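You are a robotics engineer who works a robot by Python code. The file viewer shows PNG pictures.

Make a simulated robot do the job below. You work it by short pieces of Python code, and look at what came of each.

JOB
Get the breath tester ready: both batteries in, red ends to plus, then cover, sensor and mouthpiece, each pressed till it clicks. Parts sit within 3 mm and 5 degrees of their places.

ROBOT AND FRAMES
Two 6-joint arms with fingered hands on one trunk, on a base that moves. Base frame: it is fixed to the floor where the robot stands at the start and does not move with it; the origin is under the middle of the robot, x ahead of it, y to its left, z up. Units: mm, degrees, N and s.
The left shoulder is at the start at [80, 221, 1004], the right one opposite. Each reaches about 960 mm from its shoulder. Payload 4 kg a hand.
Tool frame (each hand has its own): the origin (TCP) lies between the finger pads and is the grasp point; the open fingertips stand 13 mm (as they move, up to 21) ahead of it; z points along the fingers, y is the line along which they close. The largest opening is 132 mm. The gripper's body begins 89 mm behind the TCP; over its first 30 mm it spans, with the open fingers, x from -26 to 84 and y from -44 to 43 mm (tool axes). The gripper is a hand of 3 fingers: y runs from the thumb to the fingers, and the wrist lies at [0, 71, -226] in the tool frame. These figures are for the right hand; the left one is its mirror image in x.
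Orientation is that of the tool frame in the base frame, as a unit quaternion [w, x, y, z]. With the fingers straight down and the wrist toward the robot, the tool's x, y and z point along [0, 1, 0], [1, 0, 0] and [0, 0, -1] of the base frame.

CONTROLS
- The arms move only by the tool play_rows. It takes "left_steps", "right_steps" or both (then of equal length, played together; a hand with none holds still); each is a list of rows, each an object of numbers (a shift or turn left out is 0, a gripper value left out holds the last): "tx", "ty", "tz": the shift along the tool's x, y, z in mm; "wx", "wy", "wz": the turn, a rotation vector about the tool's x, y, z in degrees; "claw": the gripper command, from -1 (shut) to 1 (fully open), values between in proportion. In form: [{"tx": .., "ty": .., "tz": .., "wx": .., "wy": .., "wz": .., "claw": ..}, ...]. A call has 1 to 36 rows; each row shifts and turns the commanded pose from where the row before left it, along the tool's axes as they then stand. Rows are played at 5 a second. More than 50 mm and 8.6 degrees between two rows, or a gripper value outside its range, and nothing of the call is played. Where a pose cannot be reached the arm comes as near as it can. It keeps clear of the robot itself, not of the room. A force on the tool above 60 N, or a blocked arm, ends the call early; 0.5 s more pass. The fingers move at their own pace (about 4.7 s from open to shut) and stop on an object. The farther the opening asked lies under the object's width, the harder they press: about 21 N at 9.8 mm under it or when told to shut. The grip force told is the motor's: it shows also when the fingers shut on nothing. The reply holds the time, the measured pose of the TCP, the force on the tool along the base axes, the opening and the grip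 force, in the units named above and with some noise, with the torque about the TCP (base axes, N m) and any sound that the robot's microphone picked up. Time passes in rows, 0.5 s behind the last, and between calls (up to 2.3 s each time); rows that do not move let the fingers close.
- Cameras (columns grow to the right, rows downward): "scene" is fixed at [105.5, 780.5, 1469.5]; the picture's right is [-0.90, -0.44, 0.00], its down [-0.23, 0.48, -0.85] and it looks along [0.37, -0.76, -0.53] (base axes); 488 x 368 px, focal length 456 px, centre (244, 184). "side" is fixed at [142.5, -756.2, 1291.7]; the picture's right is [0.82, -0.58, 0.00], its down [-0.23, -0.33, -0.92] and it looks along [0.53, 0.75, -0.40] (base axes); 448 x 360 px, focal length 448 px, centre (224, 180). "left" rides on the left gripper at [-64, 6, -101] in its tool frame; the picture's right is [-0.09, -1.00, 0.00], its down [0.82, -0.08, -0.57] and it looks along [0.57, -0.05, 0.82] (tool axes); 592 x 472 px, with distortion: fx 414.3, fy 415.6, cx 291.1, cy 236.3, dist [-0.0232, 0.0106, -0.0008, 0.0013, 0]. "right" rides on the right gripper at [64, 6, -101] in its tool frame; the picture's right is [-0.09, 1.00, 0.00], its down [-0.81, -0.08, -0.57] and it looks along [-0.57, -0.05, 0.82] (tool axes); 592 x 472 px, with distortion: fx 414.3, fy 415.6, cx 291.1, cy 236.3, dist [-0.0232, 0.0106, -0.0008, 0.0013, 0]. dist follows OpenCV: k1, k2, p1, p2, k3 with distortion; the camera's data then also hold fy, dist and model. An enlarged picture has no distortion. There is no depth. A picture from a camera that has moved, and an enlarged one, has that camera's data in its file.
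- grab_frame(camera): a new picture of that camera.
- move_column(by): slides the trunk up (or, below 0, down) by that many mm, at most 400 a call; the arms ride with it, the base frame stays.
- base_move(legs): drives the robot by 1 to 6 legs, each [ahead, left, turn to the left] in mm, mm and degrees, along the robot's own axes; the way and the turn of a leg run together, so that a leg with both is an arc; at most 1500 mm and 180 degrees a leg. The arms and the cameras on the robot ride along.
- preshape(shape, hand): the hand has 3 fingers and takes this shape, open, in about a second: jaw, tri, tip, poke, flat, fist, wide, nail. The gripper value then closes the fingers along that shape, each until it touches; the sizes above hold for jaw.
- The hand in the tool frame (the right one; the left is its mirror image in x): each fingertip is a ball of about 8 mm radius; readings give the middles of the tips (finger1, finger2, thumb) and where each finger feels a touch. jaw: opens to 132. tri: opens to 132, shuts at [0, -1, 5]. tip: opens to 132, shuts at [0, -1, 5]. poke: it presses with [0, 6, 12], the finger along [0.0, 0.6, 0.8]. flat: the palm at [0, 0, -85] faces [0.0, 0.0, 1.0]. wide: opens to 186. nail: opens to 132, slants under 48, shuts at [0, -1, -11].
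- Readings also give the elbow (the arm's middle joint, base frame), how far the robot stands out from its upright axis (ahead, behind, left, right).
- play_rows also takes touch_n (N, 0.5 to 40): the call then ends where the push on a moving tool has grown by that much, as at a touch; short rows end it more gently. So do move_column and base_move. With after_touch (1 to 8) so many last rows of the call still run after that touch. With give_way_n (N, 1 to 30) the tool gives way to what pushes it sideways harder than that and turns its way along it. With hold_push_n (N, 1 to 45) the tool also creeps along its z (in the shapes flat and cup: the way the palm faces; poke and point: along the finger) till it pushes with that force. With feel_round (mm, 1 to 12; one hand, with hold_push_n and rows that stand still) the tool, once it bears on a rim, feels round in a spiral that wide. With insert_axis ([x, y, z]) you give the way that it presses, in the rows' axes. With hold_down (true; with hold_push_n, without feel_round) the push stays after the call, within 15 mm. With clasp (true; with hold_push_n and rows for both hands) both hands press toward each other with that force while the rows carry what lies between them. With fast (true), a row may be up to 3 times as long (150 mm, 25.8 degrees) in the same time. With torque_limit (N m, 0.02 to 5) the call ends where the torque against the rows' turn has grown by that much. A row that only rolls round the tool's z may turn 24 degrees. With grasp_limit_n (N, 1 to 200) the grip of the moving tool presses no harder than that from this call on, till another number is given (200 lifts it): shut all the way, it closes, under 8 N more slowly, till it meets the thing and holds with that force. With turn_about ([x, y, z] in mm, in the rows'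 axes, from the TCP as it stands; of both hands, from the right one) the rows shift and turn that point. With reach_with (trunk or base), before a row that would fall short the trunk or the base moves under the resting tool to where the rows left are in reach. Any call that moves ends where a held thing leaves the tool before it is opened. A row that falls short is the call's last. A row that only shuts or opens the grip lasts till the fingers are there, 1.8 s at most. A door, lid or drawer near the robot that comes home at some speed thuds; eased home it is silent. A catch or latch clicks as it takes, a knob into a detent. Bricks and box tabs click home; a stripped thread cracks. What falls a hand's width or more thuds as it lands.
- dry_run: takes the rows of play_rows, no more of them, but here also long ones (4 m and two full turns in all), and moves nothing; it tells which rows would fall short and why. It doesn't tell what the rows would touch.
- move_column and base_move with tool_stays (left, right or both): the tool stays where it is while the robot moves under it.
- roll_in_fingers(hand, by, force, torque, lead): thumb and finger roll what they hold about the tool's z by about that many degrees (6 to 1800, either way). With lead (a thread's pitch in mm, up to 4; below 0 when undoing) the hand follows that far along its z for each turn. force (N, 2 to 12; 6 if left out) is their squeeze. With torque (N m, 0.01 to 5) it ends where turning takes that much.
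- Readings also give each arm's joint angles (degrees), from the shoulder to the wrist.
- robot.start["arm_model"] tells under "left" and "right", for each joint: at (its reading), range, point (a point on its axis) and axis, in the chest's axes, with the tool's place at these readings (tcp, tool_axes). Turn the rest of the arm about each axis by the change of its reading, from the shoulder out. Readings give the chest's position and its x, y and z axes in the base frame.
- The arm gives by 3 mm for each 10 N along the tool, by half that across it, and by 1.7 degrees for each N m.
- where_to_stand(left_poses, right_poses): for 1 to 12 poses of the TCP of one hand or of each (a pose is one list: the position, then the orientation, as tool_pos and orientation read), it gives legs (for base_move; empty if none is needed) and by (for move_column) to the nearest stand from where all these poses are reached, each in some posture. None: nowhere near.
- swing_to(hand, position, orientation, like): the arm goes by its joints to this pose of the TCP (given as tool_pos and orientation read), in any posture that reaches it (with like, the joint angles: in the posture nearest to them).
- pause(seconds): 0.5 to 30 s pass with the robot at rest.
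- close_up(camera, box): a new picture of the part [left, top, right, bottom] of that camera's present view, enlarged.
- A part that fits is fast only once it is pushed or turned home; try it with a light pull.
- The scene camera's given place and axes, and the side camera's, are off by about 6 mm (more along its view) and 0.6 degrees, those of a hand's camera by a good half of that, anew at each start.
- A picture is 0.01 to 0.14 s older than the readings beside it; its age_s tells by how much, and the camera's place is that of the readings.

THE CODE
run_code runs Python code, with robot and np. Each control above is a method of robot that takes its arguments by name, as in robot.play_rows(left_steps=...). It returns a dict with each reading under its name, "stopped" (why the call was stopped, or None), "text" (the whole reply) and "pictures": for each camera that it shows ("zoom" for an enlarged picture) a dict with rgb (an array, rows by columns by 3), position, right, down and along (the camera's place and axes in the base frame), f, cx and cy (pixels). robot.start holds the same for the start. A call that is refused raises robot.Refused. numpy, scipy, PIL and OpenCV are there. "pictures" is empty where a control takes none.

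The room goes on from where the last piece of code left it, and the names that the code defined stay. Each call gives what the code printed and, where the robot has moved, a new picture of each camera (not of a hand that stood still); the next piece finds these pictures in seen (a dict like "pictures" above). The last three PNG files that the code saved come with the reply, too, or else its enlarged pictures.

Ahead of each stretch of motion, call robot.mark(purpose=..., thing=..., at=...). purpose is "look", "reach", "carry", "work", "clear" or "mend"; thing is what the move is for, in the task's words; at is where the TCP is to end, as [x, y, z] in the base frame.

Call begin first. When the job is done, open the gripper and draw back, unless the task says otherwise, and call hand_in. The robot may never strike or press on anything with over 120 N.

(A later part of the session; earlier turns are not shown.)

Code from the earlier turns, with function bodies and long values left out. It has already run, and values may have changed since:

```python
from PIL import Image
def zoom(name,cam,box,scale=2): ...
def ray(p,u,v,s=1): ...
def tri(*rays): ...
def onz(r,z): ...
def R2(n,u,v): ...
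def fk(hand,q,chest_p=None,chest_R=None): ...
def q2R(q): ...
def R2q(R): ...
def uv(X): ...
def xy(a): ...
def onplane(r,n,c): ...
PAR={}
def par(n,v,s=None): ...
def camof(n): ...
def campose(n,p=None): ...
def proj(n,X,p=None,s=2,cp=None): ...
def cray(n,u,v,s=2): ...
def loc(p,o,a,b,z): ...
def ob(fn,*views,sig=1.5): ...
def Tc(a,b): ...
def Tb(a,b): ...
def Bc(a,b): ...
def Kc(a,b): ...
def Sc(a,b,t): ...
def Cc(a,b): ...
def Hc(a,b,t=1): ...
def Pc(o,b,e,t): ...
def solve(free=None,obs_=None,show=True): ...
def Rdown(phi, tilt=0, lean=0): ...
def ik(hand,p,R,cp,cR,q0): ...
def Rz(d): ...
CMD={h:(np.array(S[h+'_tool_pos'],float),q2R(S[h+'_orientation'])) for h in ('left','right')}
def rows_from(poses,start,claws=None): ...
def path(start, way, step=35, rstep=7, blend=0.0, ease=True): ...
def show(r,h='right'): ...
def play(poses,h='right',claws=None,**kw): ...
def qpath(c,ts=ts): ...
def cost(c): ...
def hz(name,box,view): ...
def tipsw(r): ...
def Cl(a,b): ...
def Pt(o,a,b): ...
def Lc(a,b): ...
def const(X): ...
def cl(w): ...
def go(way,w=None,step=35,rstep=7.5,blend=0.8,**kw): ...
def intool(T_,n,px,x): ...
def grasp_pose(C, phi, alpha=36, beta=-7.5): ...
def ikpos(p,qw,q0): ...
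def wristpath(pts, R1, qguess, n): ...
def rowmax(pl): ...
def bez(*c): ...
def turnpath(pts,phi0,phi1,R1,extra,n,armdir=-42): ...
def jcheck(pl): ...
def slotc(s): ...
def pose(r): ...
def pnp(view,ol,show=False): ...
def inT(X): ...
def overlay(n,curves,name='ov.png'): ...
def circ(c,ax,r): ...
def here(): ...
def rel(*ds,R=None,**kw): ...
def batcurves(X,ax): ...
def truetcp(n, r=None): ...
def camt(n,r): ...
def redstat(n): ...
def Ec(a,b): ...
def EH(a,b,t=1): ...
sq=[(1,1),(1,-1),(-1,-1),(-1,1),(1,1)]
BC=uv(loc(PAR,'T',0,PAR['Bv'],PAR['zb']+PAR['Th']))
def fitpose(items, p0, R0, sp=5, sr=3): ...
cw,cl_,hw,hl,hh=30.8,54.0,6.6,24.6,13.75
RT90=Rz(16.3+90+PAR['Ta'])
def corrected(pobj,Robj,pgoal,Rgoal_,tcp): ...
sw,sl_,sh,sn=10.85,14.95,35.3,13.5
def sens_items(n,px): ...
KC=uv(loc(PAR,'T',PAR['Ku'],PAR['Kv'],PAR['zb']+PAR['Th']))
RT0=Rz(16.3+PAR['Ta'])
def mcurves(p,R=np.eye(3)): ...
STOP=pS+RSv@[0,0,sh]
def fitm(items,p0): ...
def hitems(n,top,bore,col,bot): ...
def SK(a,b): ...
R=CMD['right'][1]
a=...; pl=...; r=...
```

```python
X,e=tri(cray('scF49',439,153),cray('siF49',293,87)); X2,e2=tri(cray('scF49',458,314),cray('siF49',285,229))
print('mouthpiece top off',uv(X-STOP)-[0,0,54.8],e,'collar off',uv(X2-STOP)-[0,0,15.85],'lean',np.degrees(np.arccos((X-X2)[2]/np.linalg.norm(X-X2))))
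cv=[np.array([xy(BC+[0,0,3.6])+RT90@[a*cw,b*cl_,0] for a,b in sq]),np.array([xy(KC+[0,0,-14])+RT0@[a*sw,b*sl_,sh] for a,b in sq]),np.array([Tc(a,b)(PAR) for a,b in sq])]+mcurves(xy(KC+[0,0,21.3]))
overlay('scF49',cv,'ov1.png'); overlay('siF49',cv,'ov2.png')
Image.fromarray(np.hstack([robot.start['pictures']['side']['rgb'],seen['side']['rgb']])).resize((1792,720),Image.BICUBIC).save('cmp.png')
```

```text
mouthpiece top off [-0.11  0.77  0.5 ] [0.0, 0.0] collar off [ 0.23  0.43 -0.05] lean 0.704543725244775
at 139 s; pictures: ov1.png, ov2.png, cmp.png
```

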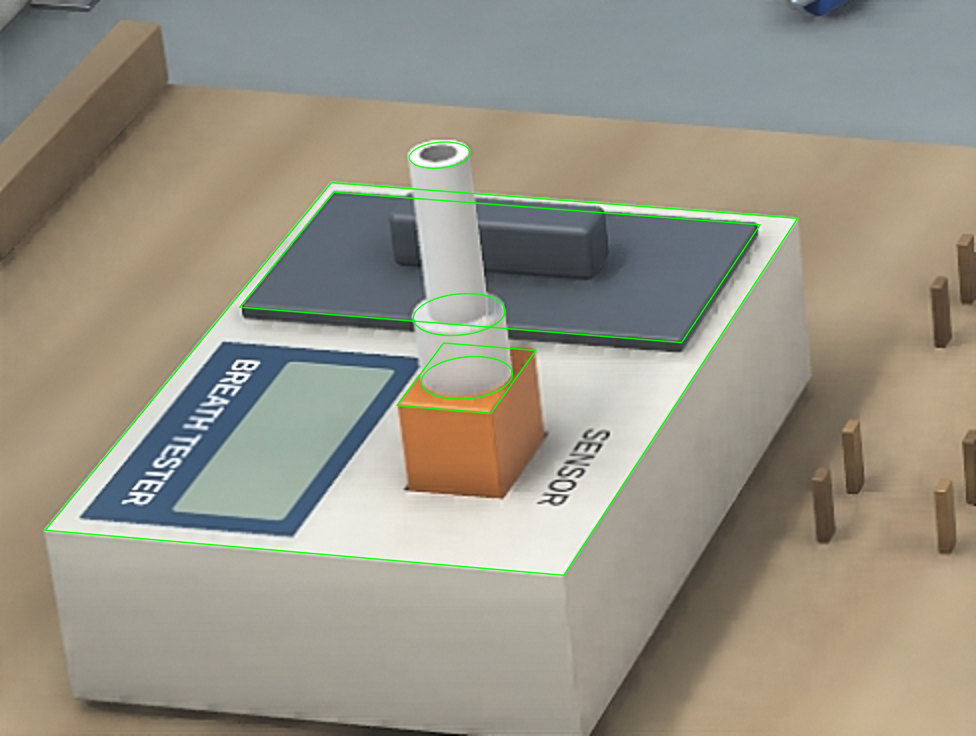

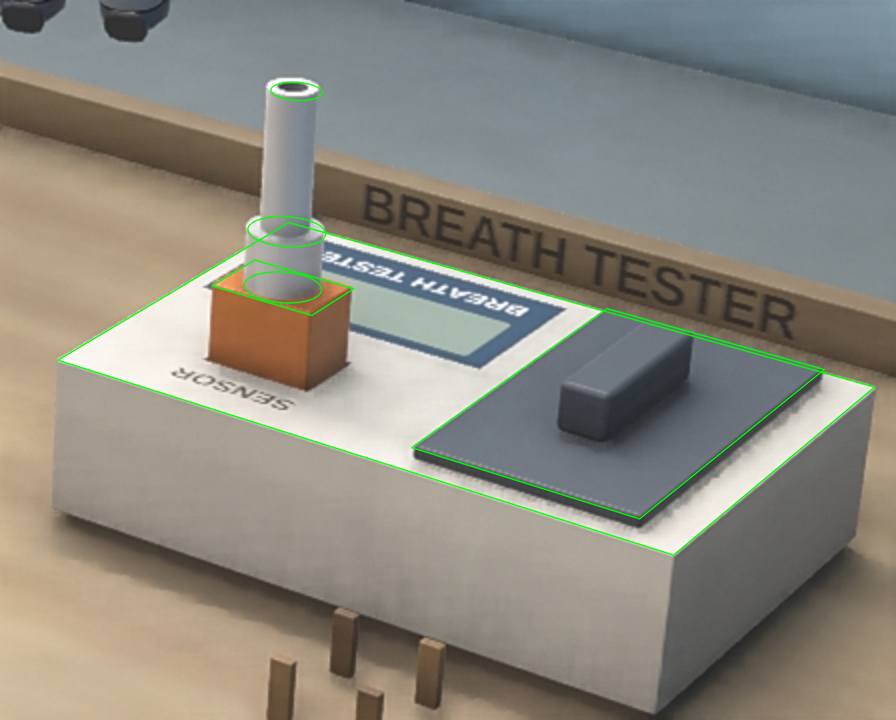

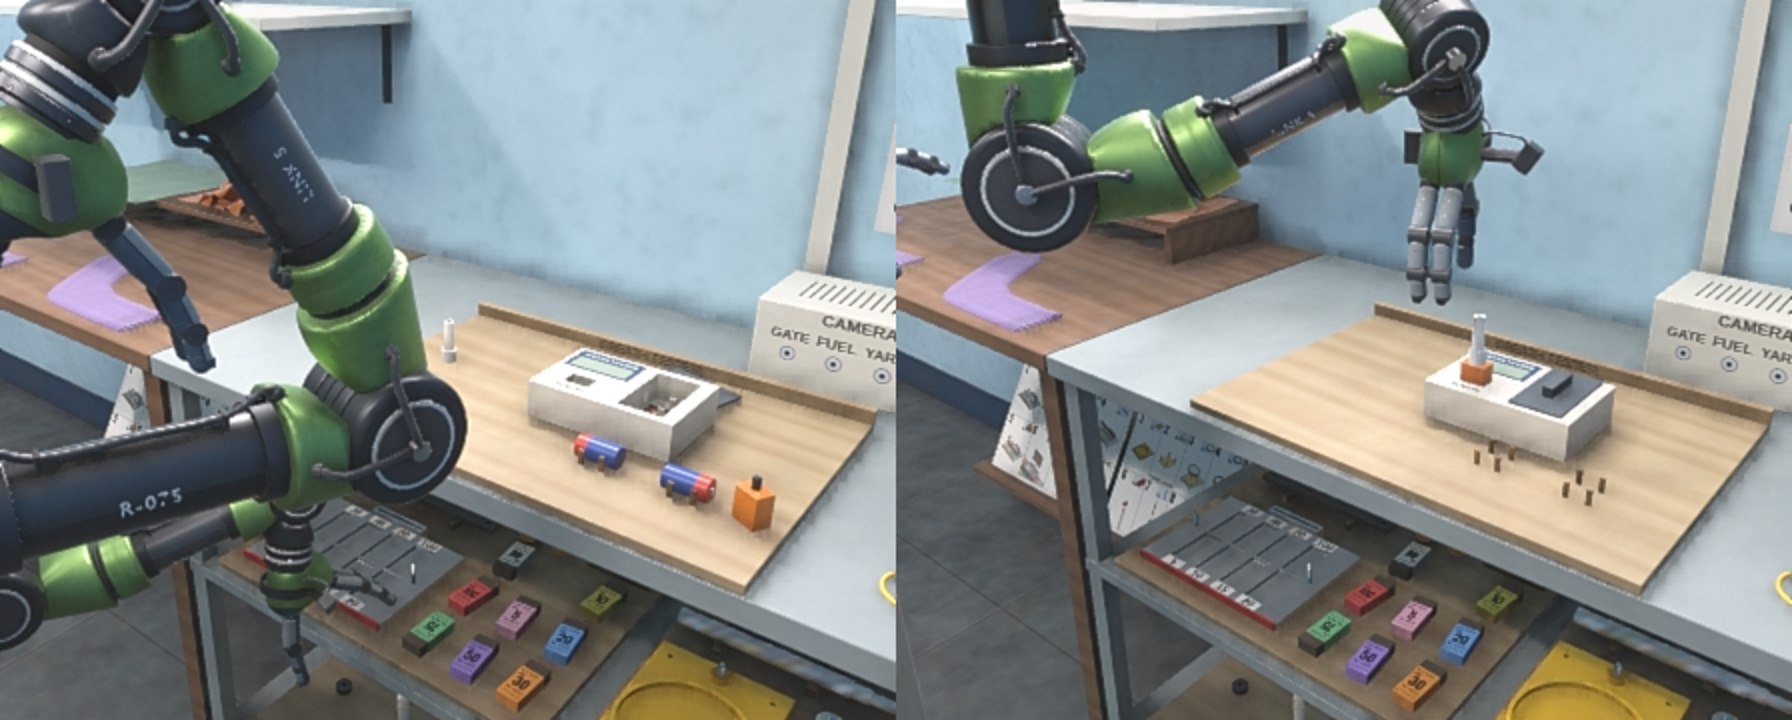

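Request:
hand_in()

```text
Handed in.
```

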